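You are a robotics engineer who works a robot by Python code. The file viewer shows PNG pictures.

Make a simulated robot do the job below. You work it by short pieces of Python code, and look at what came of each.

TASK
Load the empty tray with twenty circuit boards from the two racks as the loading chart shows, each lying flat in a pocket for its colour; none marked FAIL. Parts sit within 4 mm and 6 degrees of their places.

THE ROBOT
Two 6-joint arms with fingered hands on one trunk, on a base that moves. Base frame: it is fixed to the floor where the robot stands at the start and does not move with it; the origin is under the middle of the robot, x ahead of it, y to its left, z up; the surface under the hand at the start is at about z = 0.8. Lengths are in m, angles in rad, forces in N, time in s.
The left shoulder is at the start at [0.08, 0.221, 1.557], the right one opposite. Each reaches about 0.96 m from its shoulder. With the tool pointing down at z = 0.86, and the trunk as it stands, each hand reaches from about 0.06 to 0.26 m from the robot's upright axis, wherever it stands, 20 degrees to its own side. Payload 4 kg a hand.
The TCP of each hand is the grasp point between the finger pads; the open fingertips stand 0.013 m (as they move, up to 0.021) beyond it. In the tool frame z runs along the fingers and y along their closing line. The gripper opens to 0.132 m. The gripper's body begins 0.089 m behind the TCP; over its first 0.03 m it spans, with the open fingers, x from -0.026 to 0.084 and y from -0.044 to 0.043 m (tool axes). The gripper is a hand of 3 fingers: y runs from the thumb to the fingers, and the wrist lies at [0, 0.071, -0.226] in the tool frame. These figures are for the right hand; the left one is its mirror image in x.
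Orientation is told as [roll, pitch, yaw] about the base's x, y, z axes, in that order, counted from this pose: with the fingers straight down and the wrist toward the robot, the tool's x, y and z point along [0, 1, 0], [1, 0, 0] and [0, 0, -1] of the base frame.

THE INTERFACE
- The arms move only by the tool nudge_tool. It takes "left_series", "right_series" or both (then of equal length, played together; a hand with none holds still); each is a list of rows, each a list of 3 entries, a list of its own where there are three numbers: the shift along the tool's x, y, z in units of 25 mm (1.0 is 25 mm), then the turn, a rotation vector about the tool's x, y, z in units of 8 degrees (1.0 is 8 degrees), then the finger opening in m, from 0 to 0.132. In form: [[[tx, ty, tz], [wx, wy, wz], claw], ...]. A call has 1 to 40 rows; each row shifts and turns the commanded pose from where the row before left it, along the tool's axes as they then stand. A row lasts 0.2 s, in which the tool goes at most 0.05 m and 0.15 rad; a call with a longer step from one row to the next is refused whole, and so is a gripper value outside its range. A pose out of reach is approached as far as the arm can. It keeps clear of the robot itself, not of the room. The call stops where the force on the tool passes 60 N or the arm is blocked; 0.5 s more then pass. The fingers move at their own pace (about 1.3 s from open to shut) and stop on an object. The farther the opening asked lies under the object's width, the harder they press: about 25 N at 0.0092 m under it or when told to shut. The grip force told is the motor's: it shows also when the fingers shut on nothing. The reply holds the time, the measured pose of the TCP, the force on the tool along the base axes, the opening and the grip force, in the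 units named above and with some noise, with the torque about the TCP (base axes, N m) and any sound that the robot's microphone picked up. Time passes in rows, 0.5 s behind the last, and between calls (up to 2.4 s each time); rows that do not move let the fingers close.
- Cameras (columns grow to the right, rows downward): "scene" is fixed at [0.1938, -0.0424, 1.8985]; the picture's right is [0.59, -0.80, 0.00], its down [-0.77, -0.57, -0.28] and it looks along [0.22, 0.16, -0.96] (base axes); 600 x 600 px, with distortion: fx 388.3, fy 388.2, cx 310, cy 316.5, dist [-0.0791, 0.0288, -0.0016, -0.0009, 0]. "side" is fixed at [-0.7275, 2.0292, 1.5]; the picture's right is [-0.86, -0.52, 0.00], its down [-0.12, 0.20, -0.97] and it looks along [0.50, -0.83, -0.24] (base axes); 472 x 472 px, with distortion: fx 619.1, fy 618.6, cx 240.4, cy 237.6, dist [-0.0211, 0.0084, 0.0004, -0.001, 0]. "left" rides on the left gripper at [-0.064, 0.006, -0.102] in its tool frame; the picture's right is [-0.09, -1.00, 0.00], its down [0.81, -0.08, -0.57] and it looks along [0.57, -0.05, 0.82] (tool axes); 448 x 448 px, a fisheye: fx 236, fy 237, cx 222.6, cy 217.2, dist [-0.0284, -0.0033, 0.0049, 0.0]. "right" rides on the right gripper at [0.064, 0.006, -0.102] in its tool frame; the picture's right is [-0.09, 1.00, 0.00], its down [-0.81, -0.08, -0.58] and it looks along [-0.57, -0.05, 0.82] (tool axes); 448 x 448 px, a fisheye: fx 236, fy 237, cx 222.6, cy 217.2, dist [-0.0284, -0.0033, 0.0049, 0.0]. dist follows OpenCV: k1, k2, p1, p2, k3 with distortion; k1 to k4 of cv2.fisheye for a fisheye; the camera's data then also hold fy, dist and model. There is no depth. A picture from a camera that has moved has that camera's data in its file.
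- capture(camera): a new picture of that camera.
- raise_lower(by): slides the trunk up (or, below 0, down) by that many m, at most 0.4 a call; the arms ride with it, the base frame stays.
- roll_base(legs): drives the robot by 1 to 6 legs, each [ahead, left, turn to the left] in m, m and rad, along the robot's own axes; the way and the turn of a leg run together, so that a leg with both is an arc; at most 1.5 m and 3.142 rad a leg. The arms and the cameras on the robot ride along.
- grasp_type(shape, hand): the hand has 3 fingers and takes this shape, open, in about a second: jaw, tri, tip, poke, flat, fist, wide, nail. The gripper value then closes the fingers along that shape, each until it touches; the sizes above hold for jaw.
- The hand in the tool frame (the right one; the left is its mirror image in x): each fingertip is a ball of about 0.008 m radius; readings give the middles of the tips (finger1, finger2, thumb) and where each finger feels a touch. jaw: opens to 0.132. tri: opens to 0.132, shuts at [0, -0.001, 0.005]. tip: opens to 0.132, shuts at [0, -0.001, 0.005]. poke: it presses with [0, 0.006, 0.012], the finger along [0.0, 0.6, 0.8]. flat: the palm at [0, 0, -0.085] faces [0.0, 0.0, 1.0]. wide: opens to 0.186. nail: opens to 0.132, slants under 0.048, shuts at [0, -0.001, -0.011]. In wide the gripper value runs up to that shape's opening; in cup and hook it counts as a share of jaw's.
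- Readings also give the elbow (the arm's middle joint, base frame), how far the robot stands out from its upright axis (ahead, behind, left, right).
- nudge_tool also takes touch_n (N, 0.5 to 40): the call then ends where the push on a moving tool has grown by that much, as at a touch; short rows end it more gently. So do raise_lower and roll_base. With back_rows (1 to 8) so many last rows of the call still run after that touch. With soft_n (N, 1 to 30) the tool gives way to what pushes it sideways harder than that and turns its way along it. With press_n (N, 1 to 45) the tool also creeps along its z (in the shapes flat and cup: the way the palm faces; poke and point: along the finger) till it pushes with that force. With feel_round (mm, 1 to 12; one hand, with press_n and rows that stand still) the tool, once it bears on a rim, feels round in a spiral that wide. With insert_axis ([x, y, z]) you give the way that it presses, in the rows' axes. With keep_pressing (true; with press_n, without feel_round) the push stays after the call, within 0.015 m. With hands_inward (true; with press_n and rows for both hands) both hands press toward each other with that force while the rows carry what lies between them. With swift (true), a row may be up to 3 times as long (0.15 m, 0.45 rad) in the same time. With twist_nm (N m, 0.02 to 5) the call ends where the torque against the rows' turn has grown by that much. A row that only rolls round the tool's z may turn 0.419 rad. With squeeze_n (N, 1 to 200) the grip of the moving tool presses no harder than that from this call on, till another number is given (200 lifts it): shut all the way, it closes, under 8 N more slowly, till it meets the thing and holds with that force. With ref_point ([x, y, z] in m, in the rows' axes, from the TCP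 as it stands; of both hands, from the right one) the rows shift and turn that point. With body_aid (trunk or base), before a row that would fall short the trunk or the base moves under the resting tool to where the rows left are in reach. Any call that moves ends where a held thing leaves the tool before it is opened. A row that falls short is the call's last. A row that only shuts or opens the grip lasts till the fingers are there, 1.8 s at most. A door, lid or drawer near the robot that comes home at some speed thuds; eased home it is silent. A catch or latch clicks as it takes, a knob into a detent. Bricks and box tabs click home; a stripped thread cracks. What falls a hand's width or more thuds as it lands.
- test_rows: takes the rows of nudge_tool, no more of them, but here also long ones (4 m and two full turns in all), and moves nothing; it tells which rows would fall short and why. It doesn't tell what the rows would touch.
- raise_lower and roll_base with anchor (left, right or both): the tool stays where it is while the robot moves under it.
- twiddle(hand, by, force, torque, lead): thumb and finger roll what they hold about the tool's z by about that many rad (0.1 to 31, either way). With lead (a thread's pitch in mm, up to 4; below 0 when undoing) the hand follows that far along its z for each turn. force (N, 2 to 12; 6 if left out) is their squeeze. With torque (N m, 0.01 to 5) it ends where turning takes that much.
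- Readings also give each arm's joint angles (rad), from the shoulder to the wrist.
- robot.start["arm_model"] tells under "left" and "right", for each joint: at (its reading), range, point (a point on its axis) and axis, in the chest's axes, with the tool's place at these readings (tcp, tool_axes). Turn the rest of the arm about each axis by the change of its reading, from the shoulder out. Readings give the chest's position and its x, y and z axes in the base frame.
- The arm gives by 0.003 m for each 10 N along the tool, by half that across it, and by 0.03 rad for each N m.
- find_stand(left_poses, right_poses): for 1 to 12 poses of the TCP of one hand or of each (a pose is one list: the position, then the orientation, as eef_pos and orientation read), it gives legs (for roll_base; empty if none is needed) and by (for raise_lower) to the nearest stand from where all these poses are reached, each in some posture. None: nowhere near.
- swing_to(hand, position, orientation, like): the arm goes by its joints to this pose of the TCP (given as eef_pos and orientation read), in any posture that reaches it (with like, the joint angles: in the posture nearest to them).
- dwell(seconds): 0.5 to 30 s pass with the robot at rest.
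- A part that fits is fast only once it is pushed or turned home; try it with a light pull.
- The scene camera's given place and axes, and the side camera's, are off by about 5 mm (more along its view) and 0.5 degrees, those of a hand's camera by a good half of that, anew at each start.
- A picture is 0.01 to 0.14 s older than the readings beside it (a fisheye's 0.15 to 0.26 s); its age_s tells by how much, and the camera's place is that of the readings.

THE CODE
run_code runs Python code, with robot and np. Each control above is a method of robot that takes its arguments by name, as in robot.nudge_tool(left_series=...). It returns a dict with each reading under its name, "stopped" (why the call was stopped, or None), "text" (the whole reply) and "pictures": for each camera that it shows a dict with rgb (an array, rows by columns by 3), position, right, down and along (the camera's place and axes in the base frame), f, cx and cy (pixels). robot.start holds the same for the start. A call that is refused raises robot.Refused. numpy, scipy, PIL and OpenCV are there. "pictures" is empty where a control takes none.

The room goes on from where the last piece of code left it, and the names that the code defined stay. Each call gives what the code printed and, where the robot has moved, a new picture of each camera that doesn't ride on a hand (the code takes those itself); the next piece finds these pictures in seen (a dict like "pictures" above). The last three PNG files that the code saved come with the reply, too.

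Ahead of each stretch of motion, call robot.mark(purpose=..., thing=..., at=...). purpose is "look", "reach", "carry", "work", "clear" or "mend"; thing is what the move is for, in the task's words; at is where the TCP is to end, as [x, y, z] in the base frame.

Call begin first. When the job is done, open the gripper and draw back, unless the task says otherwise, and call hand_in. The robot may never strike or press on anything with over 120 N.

Request:
begin()

```text
The code runs in /workdir/runs/start0.
time: 0.0
left_eef_pos: [0.5839, 0.0914, 0.9422]
left_orientation: [0.001, 0.003, 0.002]
left_contact_force: [-0.7, -0.1, -0.8]
left_ft_torque: [-0.03, -0.01, 0.02]
left_finger_gap: 0.1316
left_gripper_force: 0.0
left_shape: jaw
left_fingertips: [[-0.0121, 0.0735, 0.005], [0.0122, 0.0737, 0.005], [0.0006, -0.075, 0.0035]]
left_joint angles: [-0.222, 0.661, 0.0, 0.682, 0.157, -2.023, 0.241]
left_elbow: [0.3357, 0.1645, 1.2818]
right_eef_pos: [0.5829, -0.0916, 0.9432]
right_orientation: [0.0, 0.001, -0.001]
right_contact_force: [0.4, 0.3, -0.1]
right_ft_torque: [-0.01, 0.01, -0.01]
right_finger_gap: 0.132
right_gripper_force: 0.1
right_shape: jaw
right_fingertips: [[0.0123, 0.0742, 0.0049], [-0.0115, 0.0736, 0.0053], [-0.0001, -0.075, 0.0041]]
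right_joint angles: [-0.222, 0.663, 0.0, 0.681, 0.157, -2.023, 0.239]
right_elbow: [0.3337, -0.1635, 1.2829]
trunk travel left (down, up): [-0.809, 0.031]
robot x, y, heading: [0.0002, -0.0001, 0.001]
stands out: [0.716, 0.29, 0.307, 0.306]
chest position: [0.0057, -0.0002, 1.5565]
chest axes: [[1.0, 0.0, -0.0035], [0.0, 1.0, 0.0], [0.0035, 0.0, 1.0]]
at 0 s; pictures: scene, side
```

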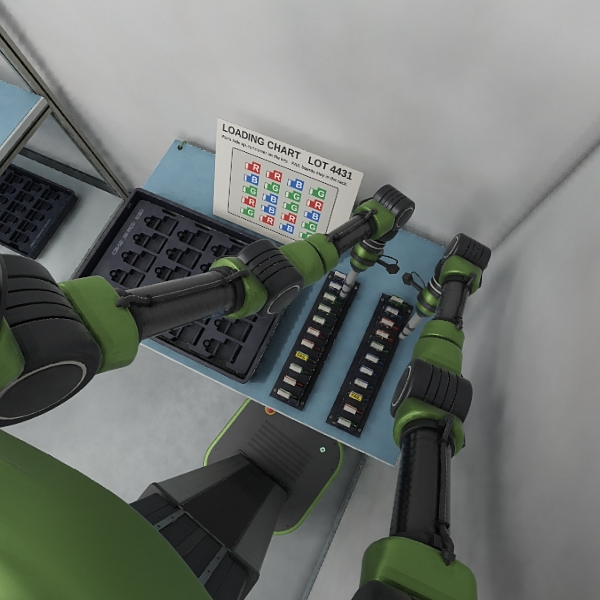

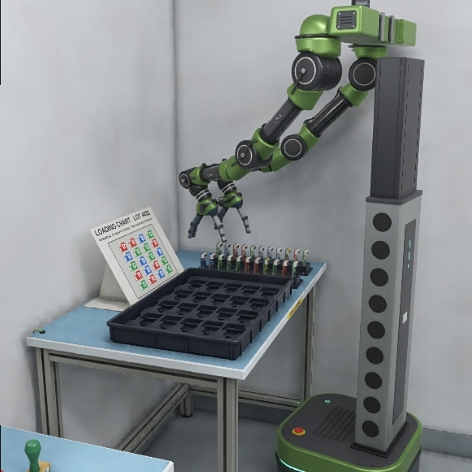

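```python
import cv2, os, json
from PIL import Image
print(robot.start.keys())
print({k:v for k,v in robot.start.items() if k not in ('pictures','text')})
P={}
for c in ['scene','side','left','right']:
    r=robot.capture(camera=c)
    print(r.keys())
    p=r['pictures'][c]
    P[c]=p
    print(c,{k:v for k,v in p.items() if k!='rgb'})
def save(name,img,s=1,interp=cv2.INTER_CUBIC):
    if s!=1: img=cv2.resize(img,None,fx=s,fy=s,interpolation=interp)
    Image.fromarray(img).save(name)
save('a.png',P['scene']['rgb'][100:480,60:480],3)
save('b.png',P['left']['rgb'],2)
save('c.png',P['right']['rgb'],2)
```

```text
dict_keys(['stopped', 'text', 'time', 'left_eef_pos', 'left_orientation', 'left_contact_force', 'left_ft_torque', 'left_finger_gap', 'left_gripper_force', 'left_shape', 'left_fingertips', 'left_joint angles', 'left_elbow', 'right_eef_pos', 'right_orientation', 'right_contact_force', 'right_ft_torque', 'right_finger_gap', 'right_gripper_force', 'right_shape', 'right_fingertips', 'right_joint angles', 'right_elbow', 'trunk travel left (down, up)', 'robot x, y, heading', 'stands out', 'chest position', 'chest axes', 'pictures', 'arm_model'])
{'stopped': None, 'time': 0.0, 'left_eef_pos': [0.5839, 0.0914, 0.9422], 'left_orientation': [0.001, 0.003, 0.002], 'left_contact_force': [-0.7, -0.1, -0.8], 'left_ft_torque': [-0.03, -0.01, 0.02], 'left_finger_gap': 0.1316, 'left_gripper_force': 0.0, 'left_shape': 'jaw', 'left_fingertips': [[-0.0121, 0.0735, 0.005], [0.0122, 0.0737, 0.005], [0.0006, -0.075, 0.0035]], 'left_joint angles': [-0.222, 0.661, 0.0, 0.682, 0.157, -2.023, 0.241], 'left_elbow': [0.3357, 0.1645, 1.2818], 'right_eef_pos': [0.5829, -0.0916, 0.9432], 'right_orientation': [0.0, 0.001, -0.001], 'right_contact_force': [0.4, 0.3, -0.1], 'right_ft_torque': [-0.01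, 0.01, -0.01], 'right_finger_gap': 0.132, 'right_gripper_force': 0.1, 'right_shape': 'jaw', 'right_fingertips': [[0.0123, 0.0742, 0.0049], [-0.0115, 0.0736, 0.0053], [-0.0001, -0.075, 0.0041]], 'right_joint angles': [-0.222, 0.663, 0.0, 0.681, 0.157, -2.023, 0.239], 'right_elbow': [0.3337, -0.1635, 1.2829], 'trunk travel left (down, up)': [-0.809, 0.031], 'robot x, y, heading': [0.0002, -0.0001, 0.001], 'stands out': [0.716, 0.29, 0.307, 0.306], 'chest position': [0.0057, -0.0002, 1.5565], 'chest axes': [[1.0, 0.0, -0.0035], [0.0, 1.0, 0.0], [0.0035, 0.0, 1.0]], 'arm_model': {'left': {'at': [-0.22113, 0.662, 0.0, 0.68155, 0.1576, -2.02196, 0.24051], 'range': [[-1.8675, 1.8675], [-1.15192, 2.16421], [0.0, 0.0], [0.03491, 2.56563], [-2.86234, 2.86234], [-2.00713, 2.00713], [-3.00197, 3.00197]], 'point': [[0.0742, 0.2208, 0.104], [0.0746, 0.2208, 0.0004], [0.1424, 0.2056, -0.0881], [0.3296, 0.1637, -0.2712], [0.4255, 0.1422, -0.3325], [0.6468, 0.0925, -0.3841], [0.6021, 0.0925, -0.438]], 'axis': [[-0.0035, 0.0, 1.0], [-0.2193, -0.9757, -0.0008], [0.0, 0.0, 0.0], [-0.2193, -0.9757, -0.0008], [-0.9514, 0.2136, 0.222], [-0.1826, -0.9713, 0.1522], [0.6382, 0.0007, 0.7699]], 'slides': [False, False, False, False, False, False, False], 'tcp': [0.5774, 0.0924, -0.6101], 'tool_axes': [[-0.0008, 1.0, -0.0003], [1.0, 0.0008, 0.006], [0.006, -0.0003, -1.0]]}, 'right': {'at': [-0.22131, 0.66323, 0.0, 0.67998, 0.15691, -2.02196, 0.23981], 'range': [[-1.8675, 1.8675], [-1.15192, 2.16421], [0.0, 0.0], [0.03491, 2.56563], [-2.86234, 2.86234], [-2.00713, 2.00713], [-3.00197, 3.00197]], 'point': [[0.0742, -0.2209, 0.104], [0.0746, -0.2209, 0.0004], [0.1425, -0.2057, -0.088], [0.3299, -0.1636, -0.2709], [0.4258, -0.1421, -0.3322], [0.647, -0.0924, -0.3839], [0.6024, -0.0924, -0.4378]], 'axis':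 [[0.0035, 0.0, -1.0], [0.2194, -0.9756, 0.0007], [0.0, 0.0, 0.0], [0.2194, -0.9756, 0.0007], [0.9512, 0.2138, -0.2223], [0.1829, -0.9714, -0.1516], [-0.6383, -0.0001, -0.7698]], 'slides': [False, False, False, False, False, False, False], 'tcp': [0.5776, -0.0924, -0.6099], 'tool_axes': [[-0.0001, 1.0, -0.0001], [1.0, 0.0001, 0.0058], [0.0058, -0.0001, -1.0]]}}}
dict_keys(['stopped', 'text', 'taken', 'pictures'])
scene {'position': array([ 0.1938, -0.0424,  1.8985]), 'right': array([ 0.5949, -0.8038,  0.    ]), 'down': array([-0.7724, -0.5717, -0.2766]), 'along': array([ 0.2224,  0.1646, -0.961 ]), 'f': 388.3, 'cx': 310.0, 'cy': 316.5, 'fy': 388.2, 'dist': array([-0.0791,  0.0288, -0.0016, -0.0009,  0.    ]), 'model': 'radial', 'age_s': 0.109}
dict_keys(['stopped', 'text', 'taken', 'pictures'])
side {'position': array([-0.7275,  2.0292,  1.5   ]), 'right': array([-0.8558, -0.5174,  0.    ]), 'down': array([-0.1224,  0.2025, -0.9716]), 'along': array([ 0.5027, -0.8315, -0.2366]), 'f': 619.1, 'cx': 240.4, 'cy': 237.6, 'fy': 618.6, 'dist': array([-0.0211,  0.0084,  0.0004, -0.001 ,  0.    ]), 'model': 'radial', 'age_s': 0.11}
dict_keys(['stopped', 'text', 'taken', 'pictures'])
left {'position': array([0.591 , 0.0286, 1.045 ]), 'right': array([-9.957e-01, -9.250e-02,  2.000e-04]), 'down': array([-0.0755,  0.8153,  0.5741]), 'along': array([-0.0533,  0.5716, -0.8188]), 'f': 236.0, 'cx': 222.6, 'cy': 217.2, 'fy': 237.0, 'dist': array([-0.0284, -0.0033,  0.0049,  0.    ]), 'model': 'fisheye', 'age_s': 0.176}
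dict_keys(['stopped', 'text', 'taken', 'pictures'])
right {'position': array([ 0.5897, -0.0265,  1.044 ]), 'right': array([ 0.9958, -0.0918, -0.0018]), 'down': array([-0.0742, -0.8152,  0.5744]), 'along': array([-0.0542, -0.5718, -0.8186]), 'f': 236.0, 'cx': 222.6, 'cy': 217.2, 'fy': 237.0, 'dist': array([-0.0284, -0.0033,  0.0049,  0.    ]), 'model': 'fisheye', 'age_s': 0.241}
at 0 s; pictures: a.png, b.png, c.png
```

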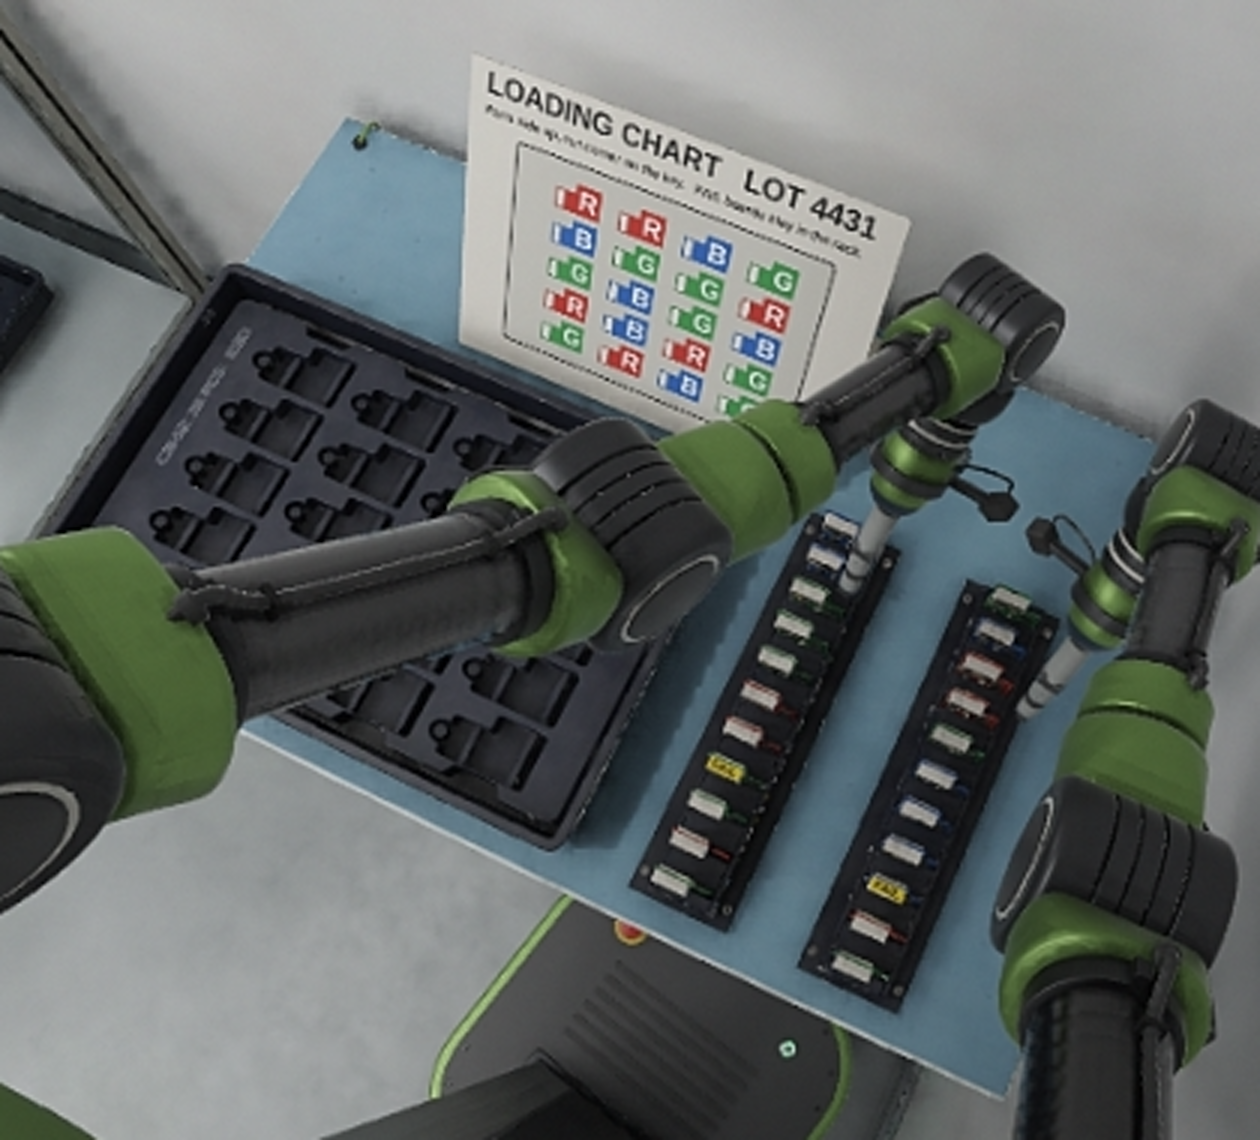

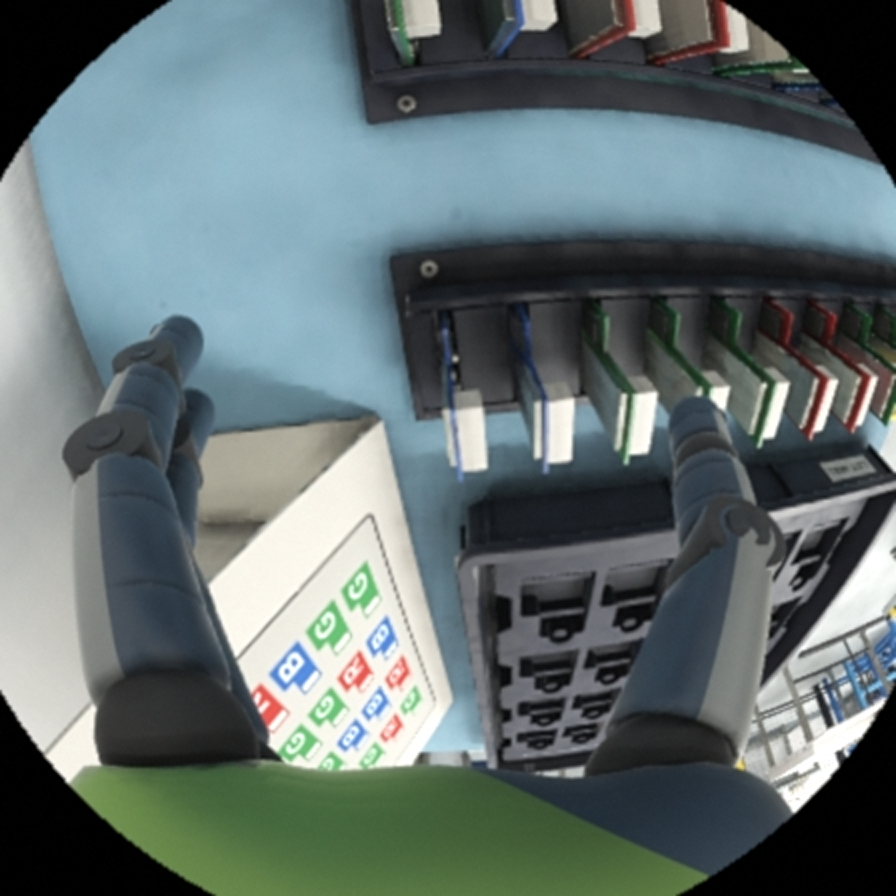

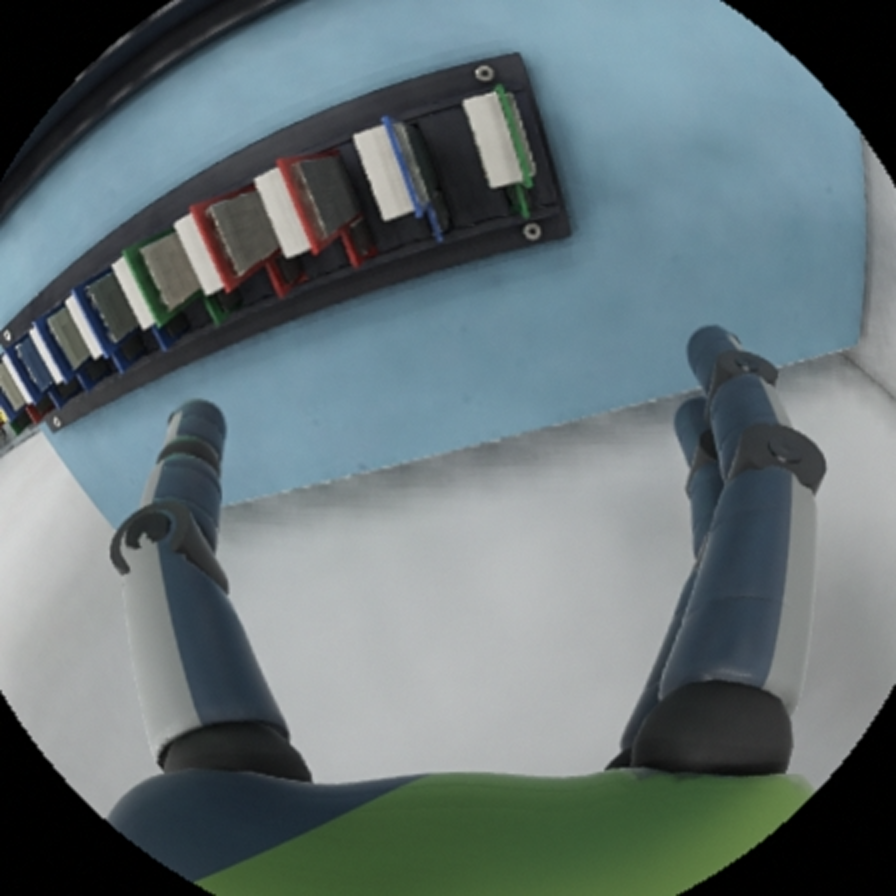

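```python
def cap(c,n=1):
    ims=[]
    for i in range(n):
        p=robot.capture(camera=c)['pictures'][c]
        ims.append(p['rgb'].astype(np.float32))
    p=dict(p); p['rgbf']=np.mean(ims,0); p['rgb']=np.clip(p['rgbf']+0.5,0,255).astype(np.uint8)
    return p
import time
t=time.time()
P0={c:cap(c,8) for c in ['scene','side','left','right']}
print(time.time()-t)
def gam(img,g=0.6):
    return (255*(img.astype(np.float32)/255)**g).clip(0,255).astype(np.uint8)
save('a.png',P0['scene']['rgb'][110:250,205:375],7,cv2.INTER_LANCZOS4)
save('b.png',gam(P0['side']['rgb'][190:380,80:330]),5,cv2.INTER_LANCZOS4)
save('c.png',gam(P0['scene']['rgb'][175:395,65:305],0.5),5,cv2.INTER_LANCZOS4)
```

```text
14.86191201210022
at 0 s; pictures: a.png, b.png, c.png
```

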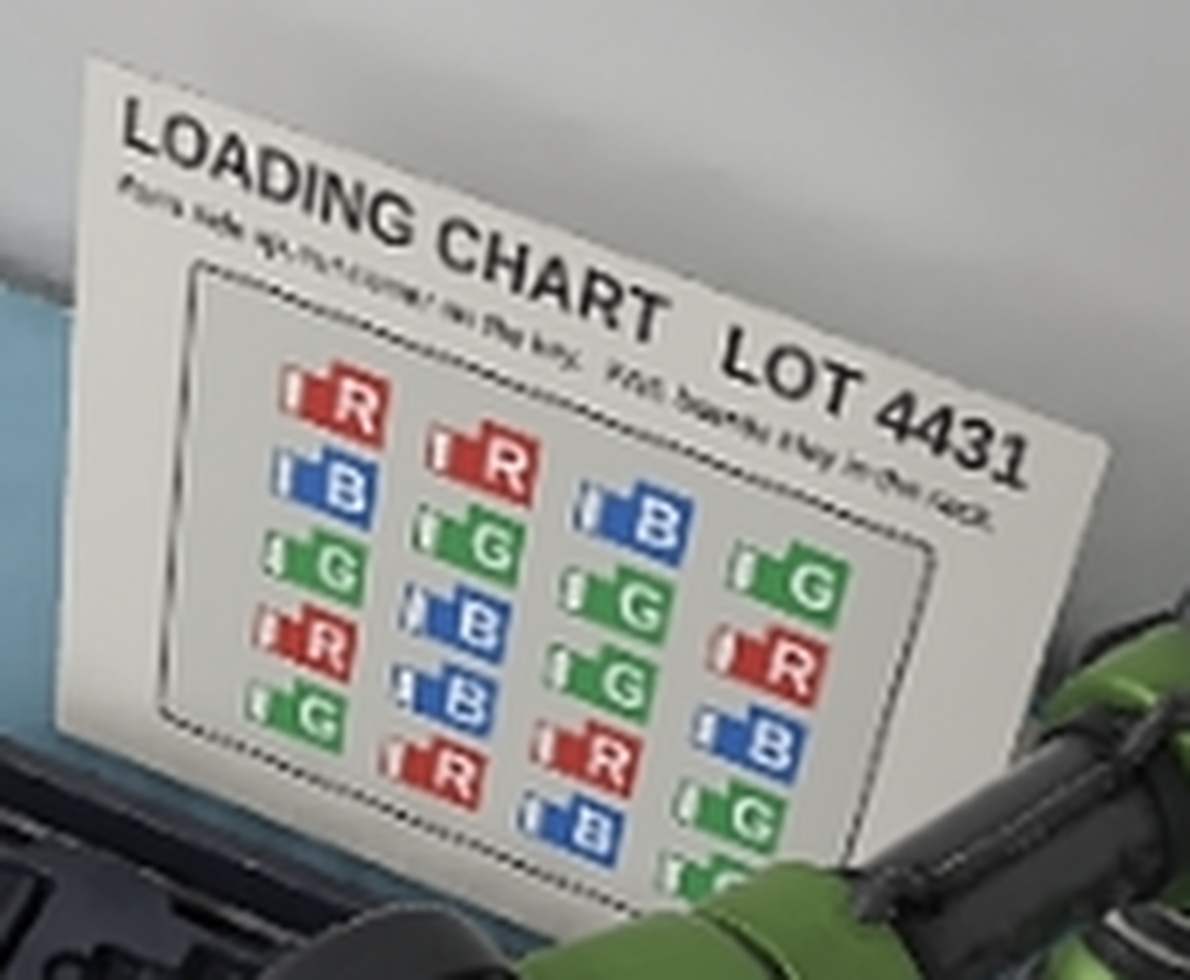

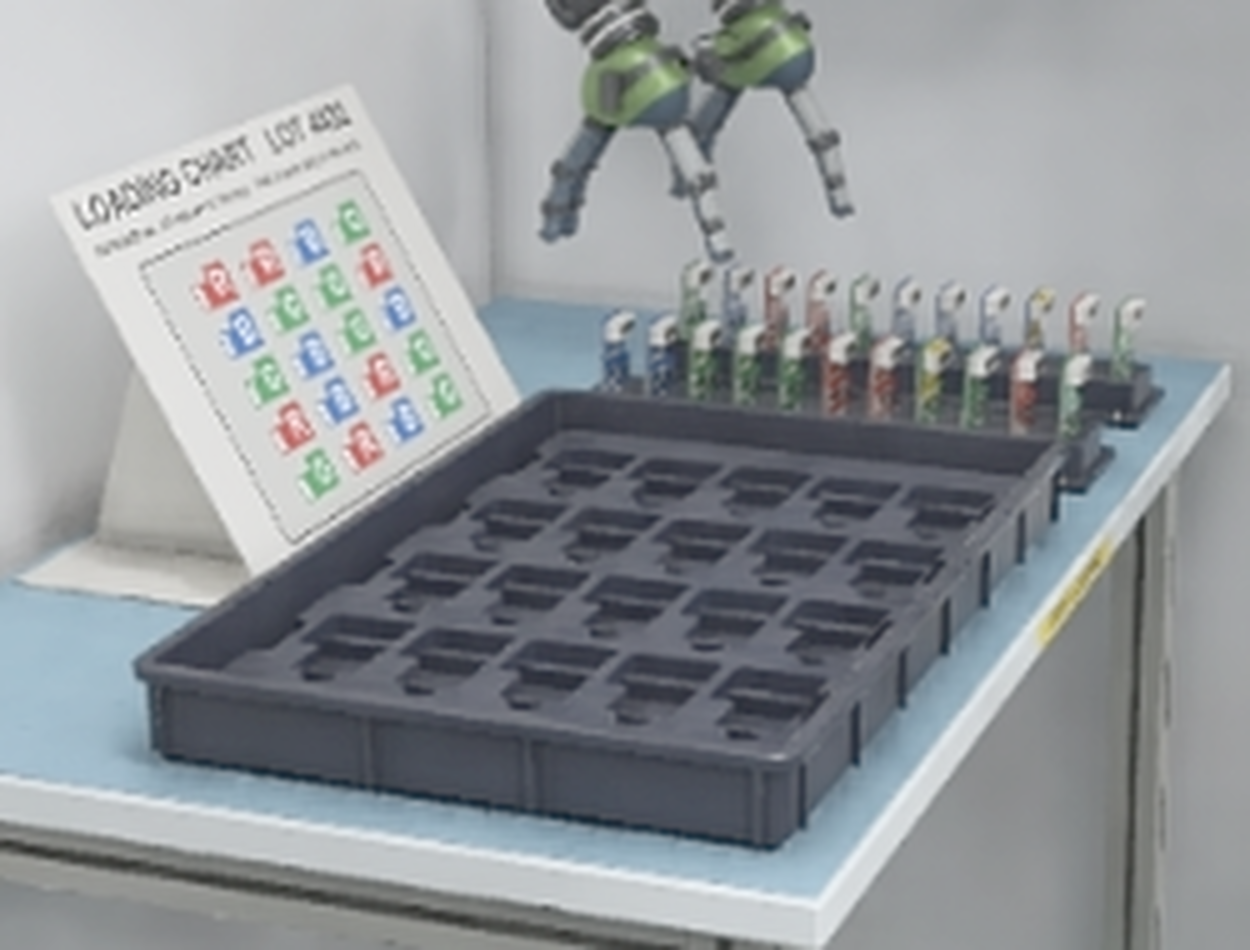

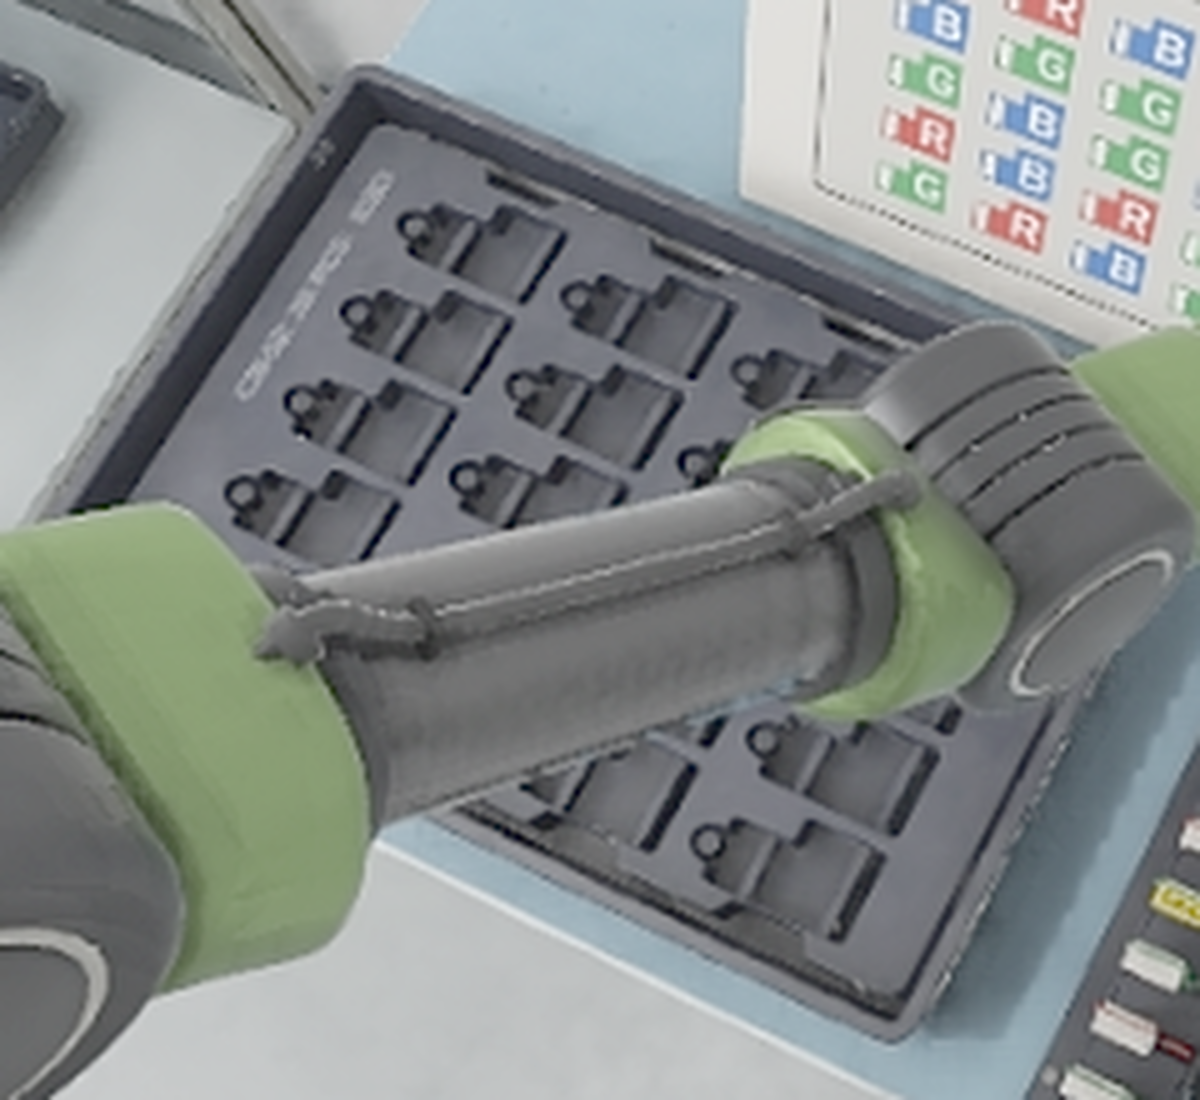

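```python
from scipy.spatial.transform import Rotation as Rot
from scipy.optimize import least_squares
def camR(p):
    R=np.array([p['right'],p['down'],p['along']],float)
    u,s,vt=np.linalg.svd(R); return u@vt
def proj(p,X):
    X=np.asarray(X,float); sh=X.shape[:-1]; X=X.reshape(-1,3)
    c=(X-p['position'])@camR(p).T
    d=p['dist']
    if p['model']=='fisheye':
        r=np.hypot(c[:,0],c[:,1]); th=np.arctan2(r,c[:,2])
        td=th*(1+d[0]*th**2+d[1]*th**4+d[2]*th**6+d[3]*th**8)
        s=td/np.maximum(r,1e-12); x=c[:,0]*s; y=c[:,1]*s
    else:
        a=c[:,0]/c[:,2]; b=c[:,1]/c[:,2]; r2=a*a+b*b
        k=1+d[0]*r2+d[1]*r2**2+d[4]*r2**3
        x=a*k+2*d[2]*a*b+d[3]*(r2+2*a*a); y=b*k+d[2]*(r2+2*b*b)+2*d[3]*a*b
    return np.stack([p['f']*x+p['cx'],p['fy']*y+p['cy']],-1).reshape(sh+(2,))
def ray(p,uv):
    uv=np.asarray(uv,float); sh=uv.shape[:-1]; uv=uv.reshape(-1,2)
    x=(uv[:,0]-p['cx'])/p['f']; y=(uv[:,1]-p['cy'])/p['fy']; d=p['dist']
    if p['model']=='fisheye':
        td=np.hypot(x,y); th=td.copy()
        for i in range(20):
            th=td/(1+d[0]*th**2+d[1]*th**4+d[2]*th**6+d[3]*th**8)
        s=np.sin(th)/np.maximum(td,1e-12); c=np.stack([x*s,y*s,np.cos(th)],-1)
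    else:
        a,b=x.copy(),y.copy()
        for i in range(30):
            r2=a*a+b*b; k=1+d[0]*r2+d[1]*r2**2+d[4]*r2**3
            a,b=(x-2*d[2]*a*b-d[3]*(r2+2*a*a))/k,(y-d[2]*(r2+2*b*b)-2*d[3]*a*b)/k
        c=np.stack([a,b,np.ones_like(a)],-1); c/=np.linalg.norm(c,axis=1,keepdims=True)
    return (c@camR(p)).reshape(sh+(3,))
def onz(p,uv,z):
    d=ray(p,uv); t=(z-p['position'][2])/d[...,2]; return p['position']+d*t[...,None]
def tri(obs):
    A=np.zeros((3,3)); b=np.zeros(3)
    for p,uv in obs:
        d=ray(p,uv); M=np.eye(3)-np.outer(d,d); A+=M; b+=M@p['position']
    X=np.linalg.solve(A,b)
    return X,[np.round(proj(p,X)-uv,1) for p,uv in obs]
def planeview(p,O,ex,ey,w,h,res):
    # picture of the plane: pixel (c,r) -> O+ex*c*res+ey*r*res
    c,r=np.meshgrid(np.arange(int(w/res)),np.arange(int(h/res)))
    X=np.asarray(O)+c[...,None]*res*np.asarray(ex)+r[...,None]*res*np.asarray(ey)
    uv=proj(p,X).astype(np.float32)
    return cv2.remap(p['rgb'],uv[...,0],uv[...,1],cv2.INTER_CUBIC)
def ortho(p,z,x0,x1,y0,y1,res,grid=0.05,g=0.6):
    im=gam(planeview(p,[x1,y1,z],[0,-1,0],[-1,0,0],y1-y0,x1-x0,res),g).copy()
    if grid:
        for x in np.arange(np.ceil(x0/grid)*grid,x1,grid):
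            r=int(round((x1-x)/res)); cv2.line(im,(0,r),(12,r),(255,255,0),1); cv2.putText(im,'%.2f'%x,(14,r+4),0,0.4,(255,255,0),1)
            for y in np.arange(np.ceil(y0/grid)*grid,y1,grid):
                c=int(round((y1-y)/res)); cv2.drawMarker(im,(c,r),(255,255,0),cv2.MARKER_CROSS,5,1)
        for y in np.arange(np.ceil(y0/grid)*grid,y1,grid):
            c=int(round((y1-y)/res)); cv2.line(im,(c,0),(c,12),(255,255,0),1); cv2.putText(im,'%.2f'%y,(c-15,24),0,0.4,(255,255,0),1)
    return im
def crop(p,x0,y0,x1,y1,s,g=0.7,step=10):
    im=cv2.resize(gam(p['rgb'][y0:y1,x0:x1],g),None,fx=s,fy=s,interpolation=cv2.INTER_CUBIC)
    for x in range(int(np.ceil(x0/step)*step),x1,step):
        c=int((x-x0+0.5)*s); cv2.line(im,(c,0),(c,6),(255,255,0),1); cv2.putText(im,str(x),(c-12,18),0,0.38,(255,255,0),1)
    for y in range(int(np.ceil(y0/step)*step),y1,step):
        r=int((y-y0+0.5)*s); cv2.line(im,(0,r),(6,r),(255,255,0),1); cv2.putText(im,str(y),(8,r+4),0,0.38,(255,255,0),1)
    return im
save('a.png',ortho(P0['scene'],0.82,0.2,0.8,-0.2,0.7,0.0007))
save('b.png',crop(P0['left'],180,100,448,300,5))
save('c.png',crop(P0['right'],0,10,300,230,5))
```

```text
at 0 s; pictures: a.png, b.png, c.png
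```

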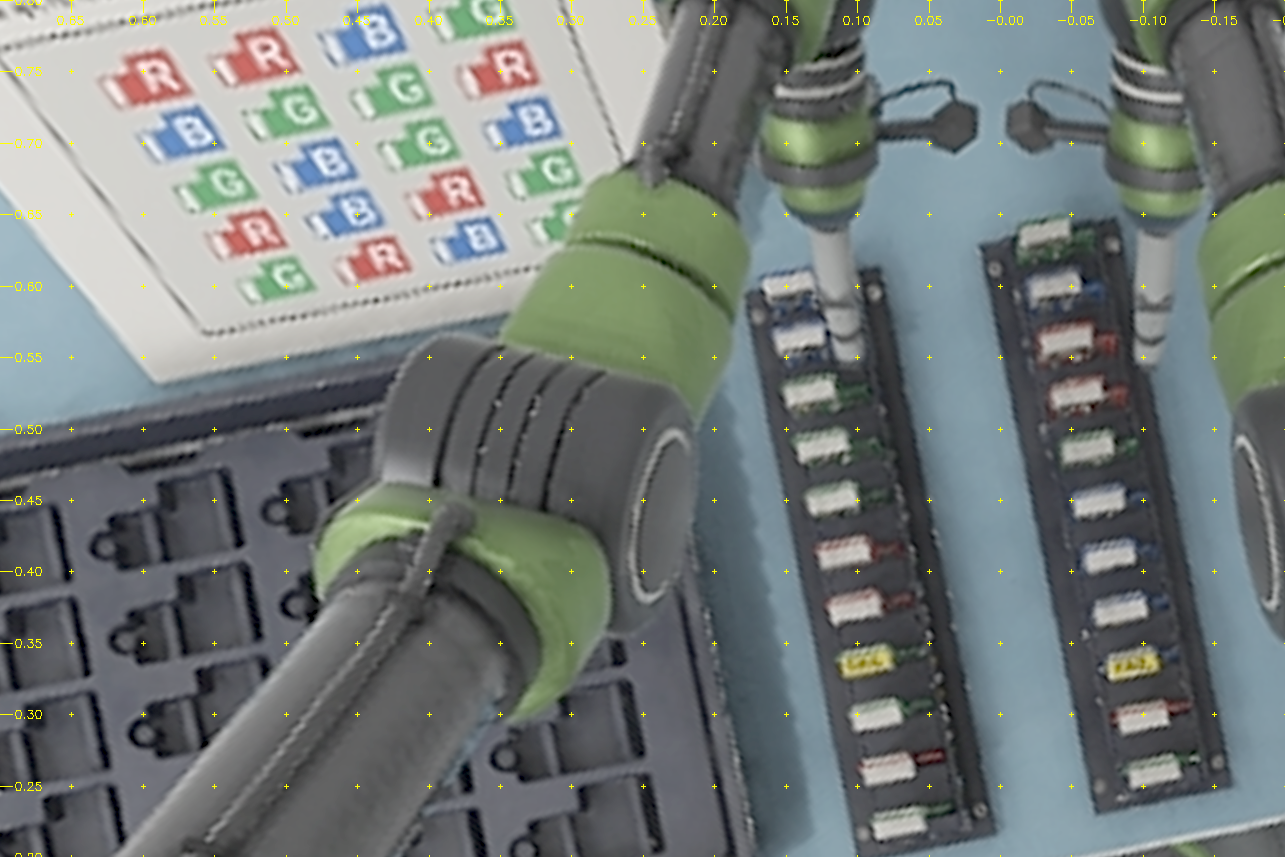

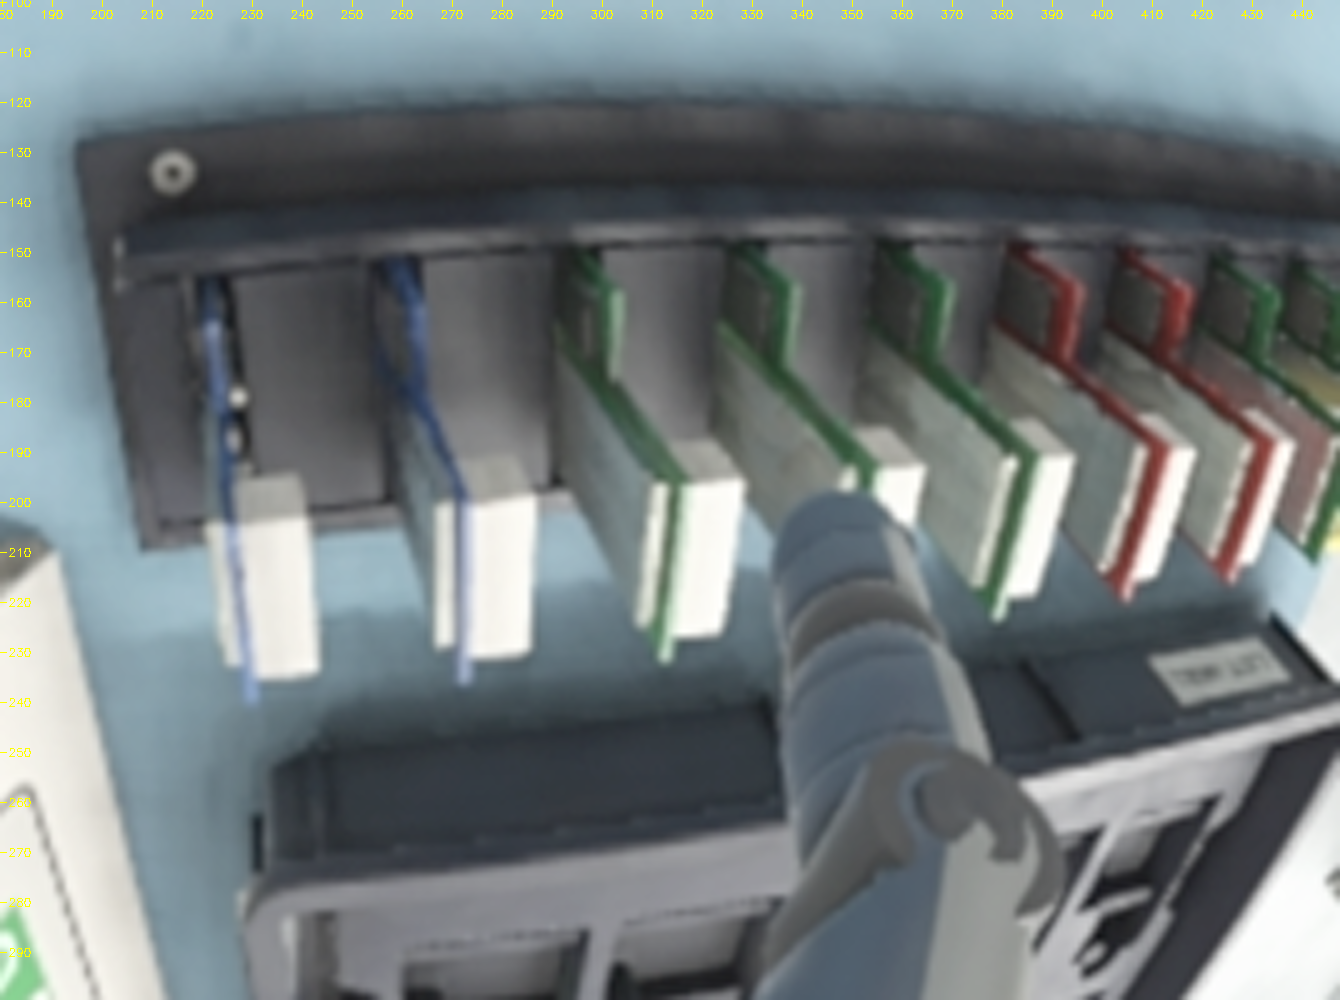

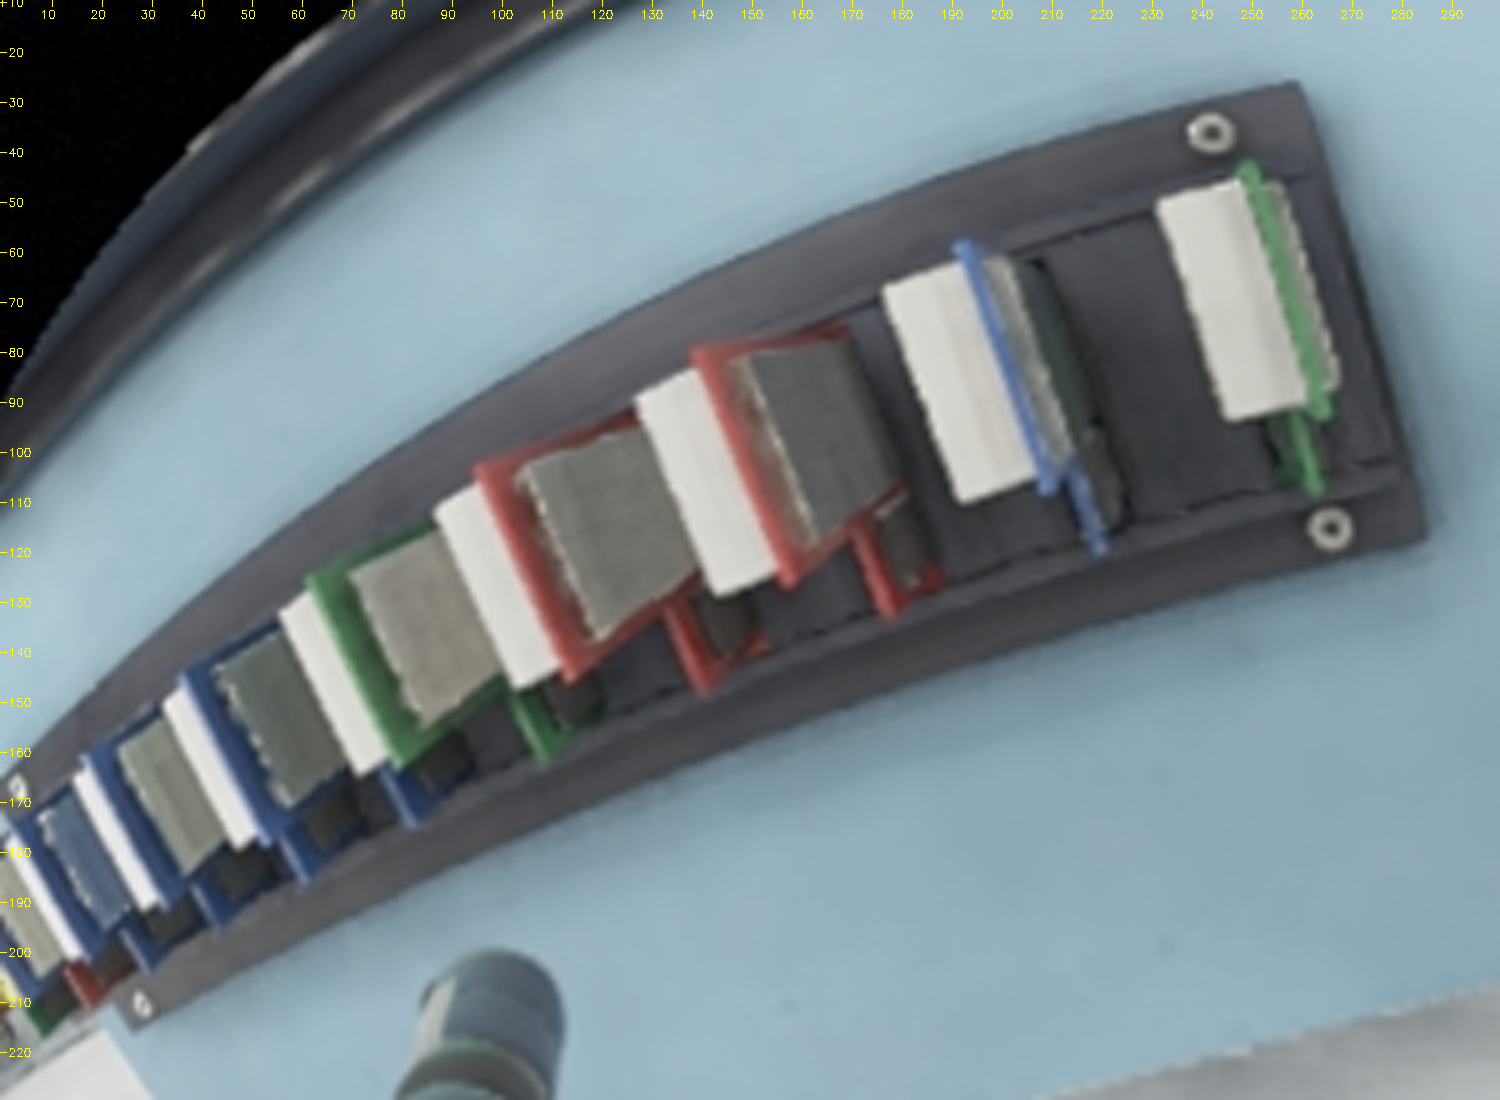

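```python
def blob(p,uv,r=3):
    g=p['rgbf'].mean(2); u,v=uv
    for it in range(4):
        x0,y0=int(round(u)),int(round(v))
        w=g[y0-r:y0+r+1,x0-r:x0+r+1]; w=np.clip(w-np.percentile(w,40),0,None)
        yy,xx=np.mgrid[y0-r:y0+r+1,x0-r:x0+r+1]
        u,v=(w*xx).sum()/w.sum(),(w*yy).sum()/w.sum()
    return np.array([u,v])
S,L,R,D=P0['scene'],P0['left'],P0['right'],P0['side']
sc={'2fl':(382.3,299),'2fr':(409,308),'2nl':(330,417),'2nr':(358,430),'1fr':(355.7,287.5),'1fl':(330.5,277),'1nl':(274.5,391),'1nr':(302,403)}
sc={k:blob(S,v,2) for k,v in sc.items()}
print(sc)
print('2fl',tri([(R,blob(R,(242,36),7)),(L,blob(L,(203,51.5),7))]), tri([(S,sc['2fl']),(R,blob(R,(242,36),7)),(L,blob(L,(203,51.5),7))]))
print('2fr',tri([(S,sc['2fr']),(R,blob(R,(265.5,115),7))]))
print('2nl',tri([(S,sc['2nl']),(R,blob(R,(3,167),3))]))
print('2nr',tri([(S,sc['2nr']),(R,blob(R,(28,210.5),3))]))
print('1fr',tri([(S,sc['1fr']),(L,blob(L,(214,134),7))]))
for k,v in sc.items(): print(k,onz(S,v,0.806).round(4))
save('a.png',crop(S,260,260,420,445,7))
save('b.png',crop(L,160,0,448,100,5))
save('c.png',crop(D,190,230,320,300,10))
```

```text
{'2fl': array([381.78003376, 298.93688623]), '2fr': array([409.03798039, 310.95037889]), '2nl': array([329.73782205, 416.06705726]), '2nr': array([359.1524193 , 430.00040963]), '1fr': array([355.78640389, 287.72912717]), '1fl': array([328.73382207, 275.68496657]), '1nl': array([274.09357413, 389.53956755]), '1nr': array([301.99729426, 403.10618254])}
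2fl (array([0.6084481 , 0.01646777, 0.82535384]), [array([-0.4,  0. ]), array([-0.3, -0. ])]) (array([0.60793824, 0.01208786, 0.83085225]), [array([-2.2, -1.6]), array([-0.1,  3.4]), array([ 0.2, -5. ])])
2fr (array([ 0.6309567 , -0.07783143,  0.80903445]), [array([-1.2,  0.1]), array([2.1, 2.6])])
2nl (array([ 0.24983633, -0.06664482,  0.81252167]), [array([-0.4, -0.2]), array([0.3, 0.7])])
2nr (array([ 0.26636089, -0.15112676,  0.8116367 ]), [array([-1. , -0.4]), array([0.8, 1.5])])
1fr (array([0.59381099, 0.08606948, 0.82406899]), [array([-0.1, -0.1]), array([ 0.2, -0.4])])
2fl [0.6174 0.0053 0.806 ]
2fr [ 0.6344 -0.0806  0.806 ]
2nl [ 0.2503 -0.068   0.806 ]
2nr [ 0.2676 -0.1545  0.806 ]
1fr [0.6003 0.0878 0.806 ]
1fl [0.5834 0.1755 0.806 ]
1nl [0.2167 0.099  0.806 ]
1nr [0.2332 0.0142 0.806 ]
at 0 s; pictures: a.png, b.png, c.png
```

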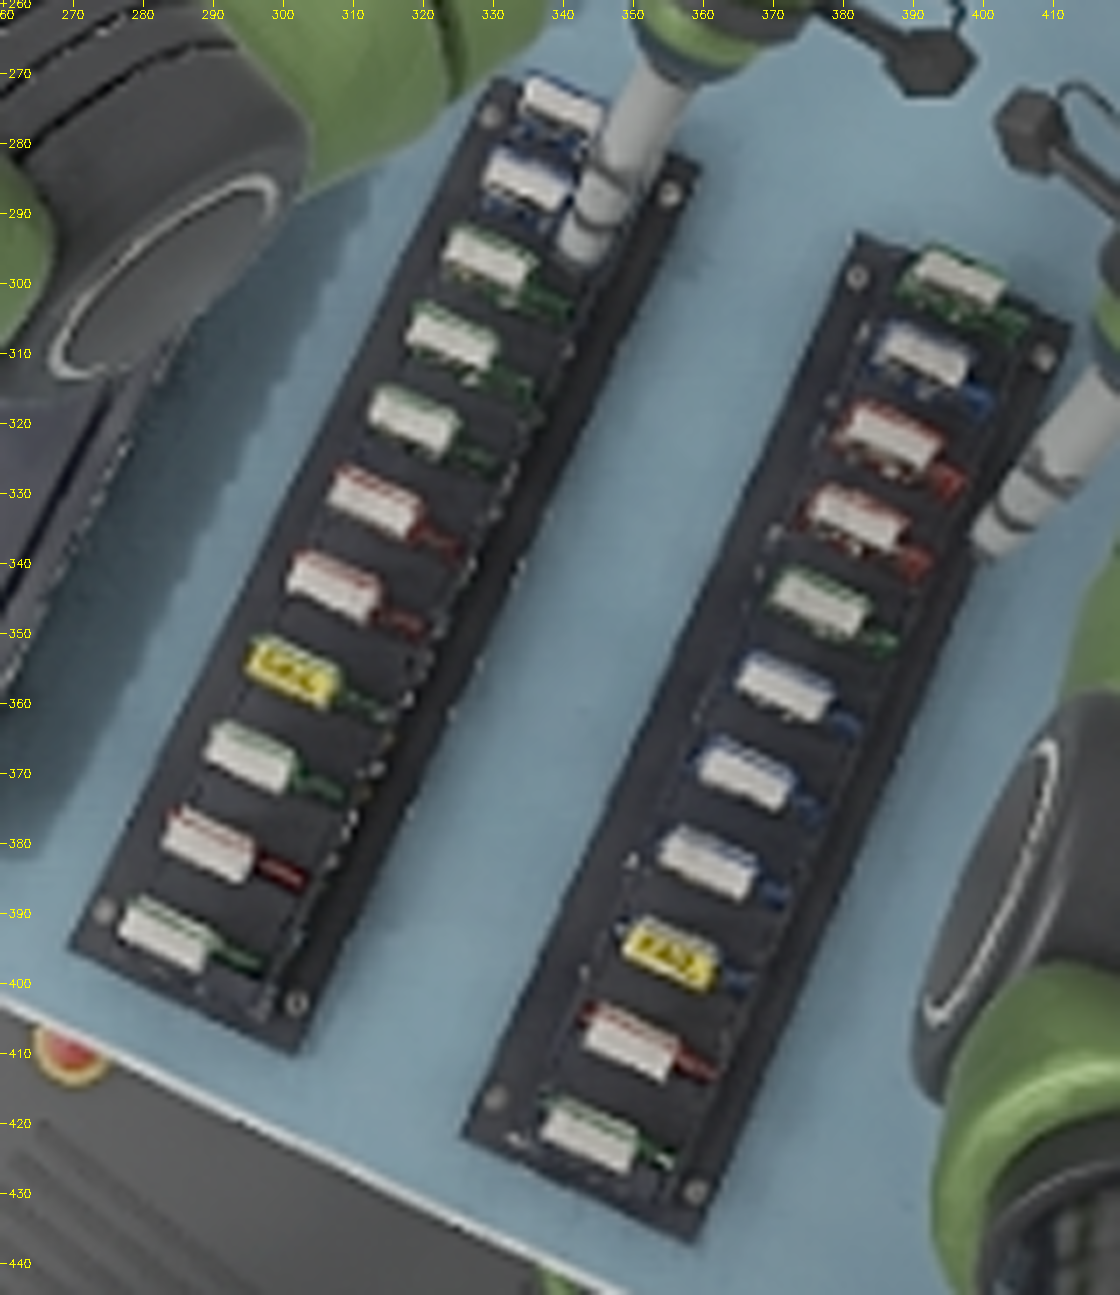

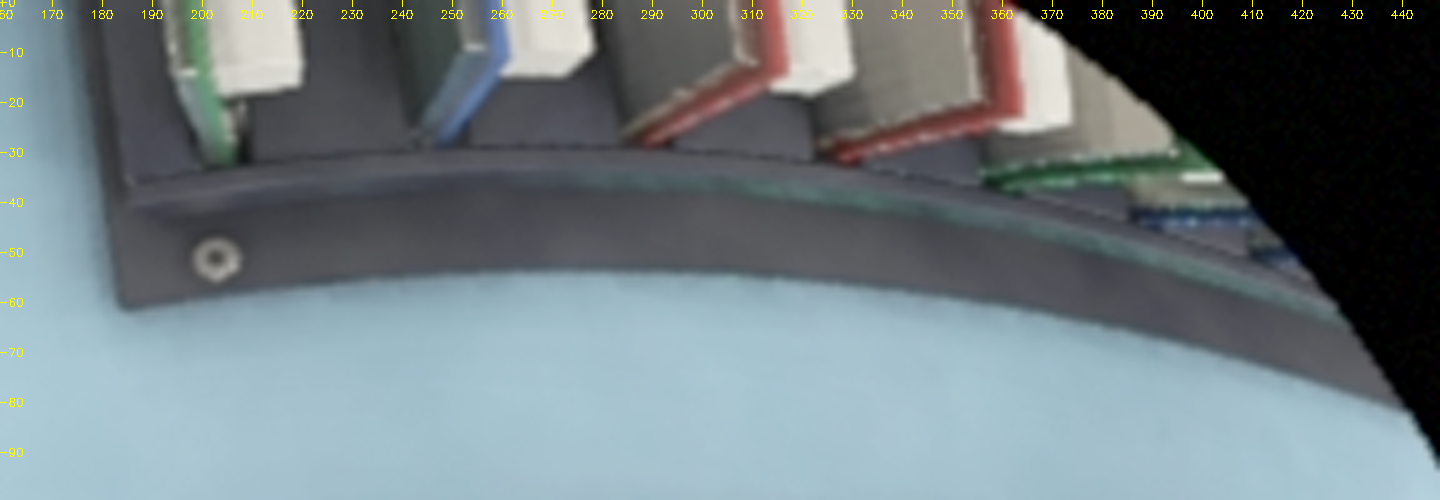

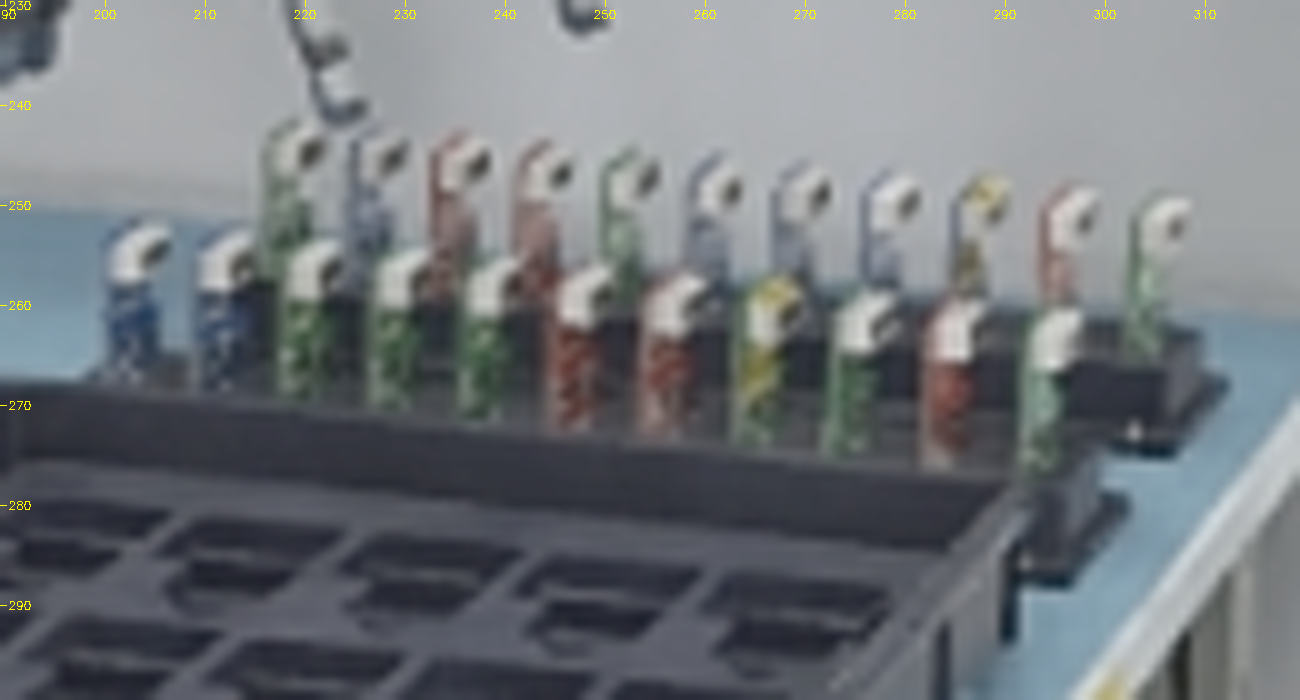

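```python
def stretch(im,lo=1,hi=99):
    a,b=np.percentile(im,[lo,hi]); return (np.clip((im.astype(np.float32)-a)/(b-a),0,1)*255).astype(np.uint8)
save('a.png',crop(L,220,260,370,390,8,0.6))
def cropS(p,x0,y0,x1,y1,s,a,b,step=10):
    q=dict(p); q['rgb']=(np.clip((p['rgbf']-a)/(b-a),0,1)*255).astype(np.uint8)
    return crop(q,x0,y0,x1,y1,s,0.8,step)
save('b.png',cropS(S,100,190,230,300,10,5,90))
save('c.png',cropS(S,150,300,280,395,10,5,90))
```

```text
at 0 s; pictures: a.png, b.png, c.png
```

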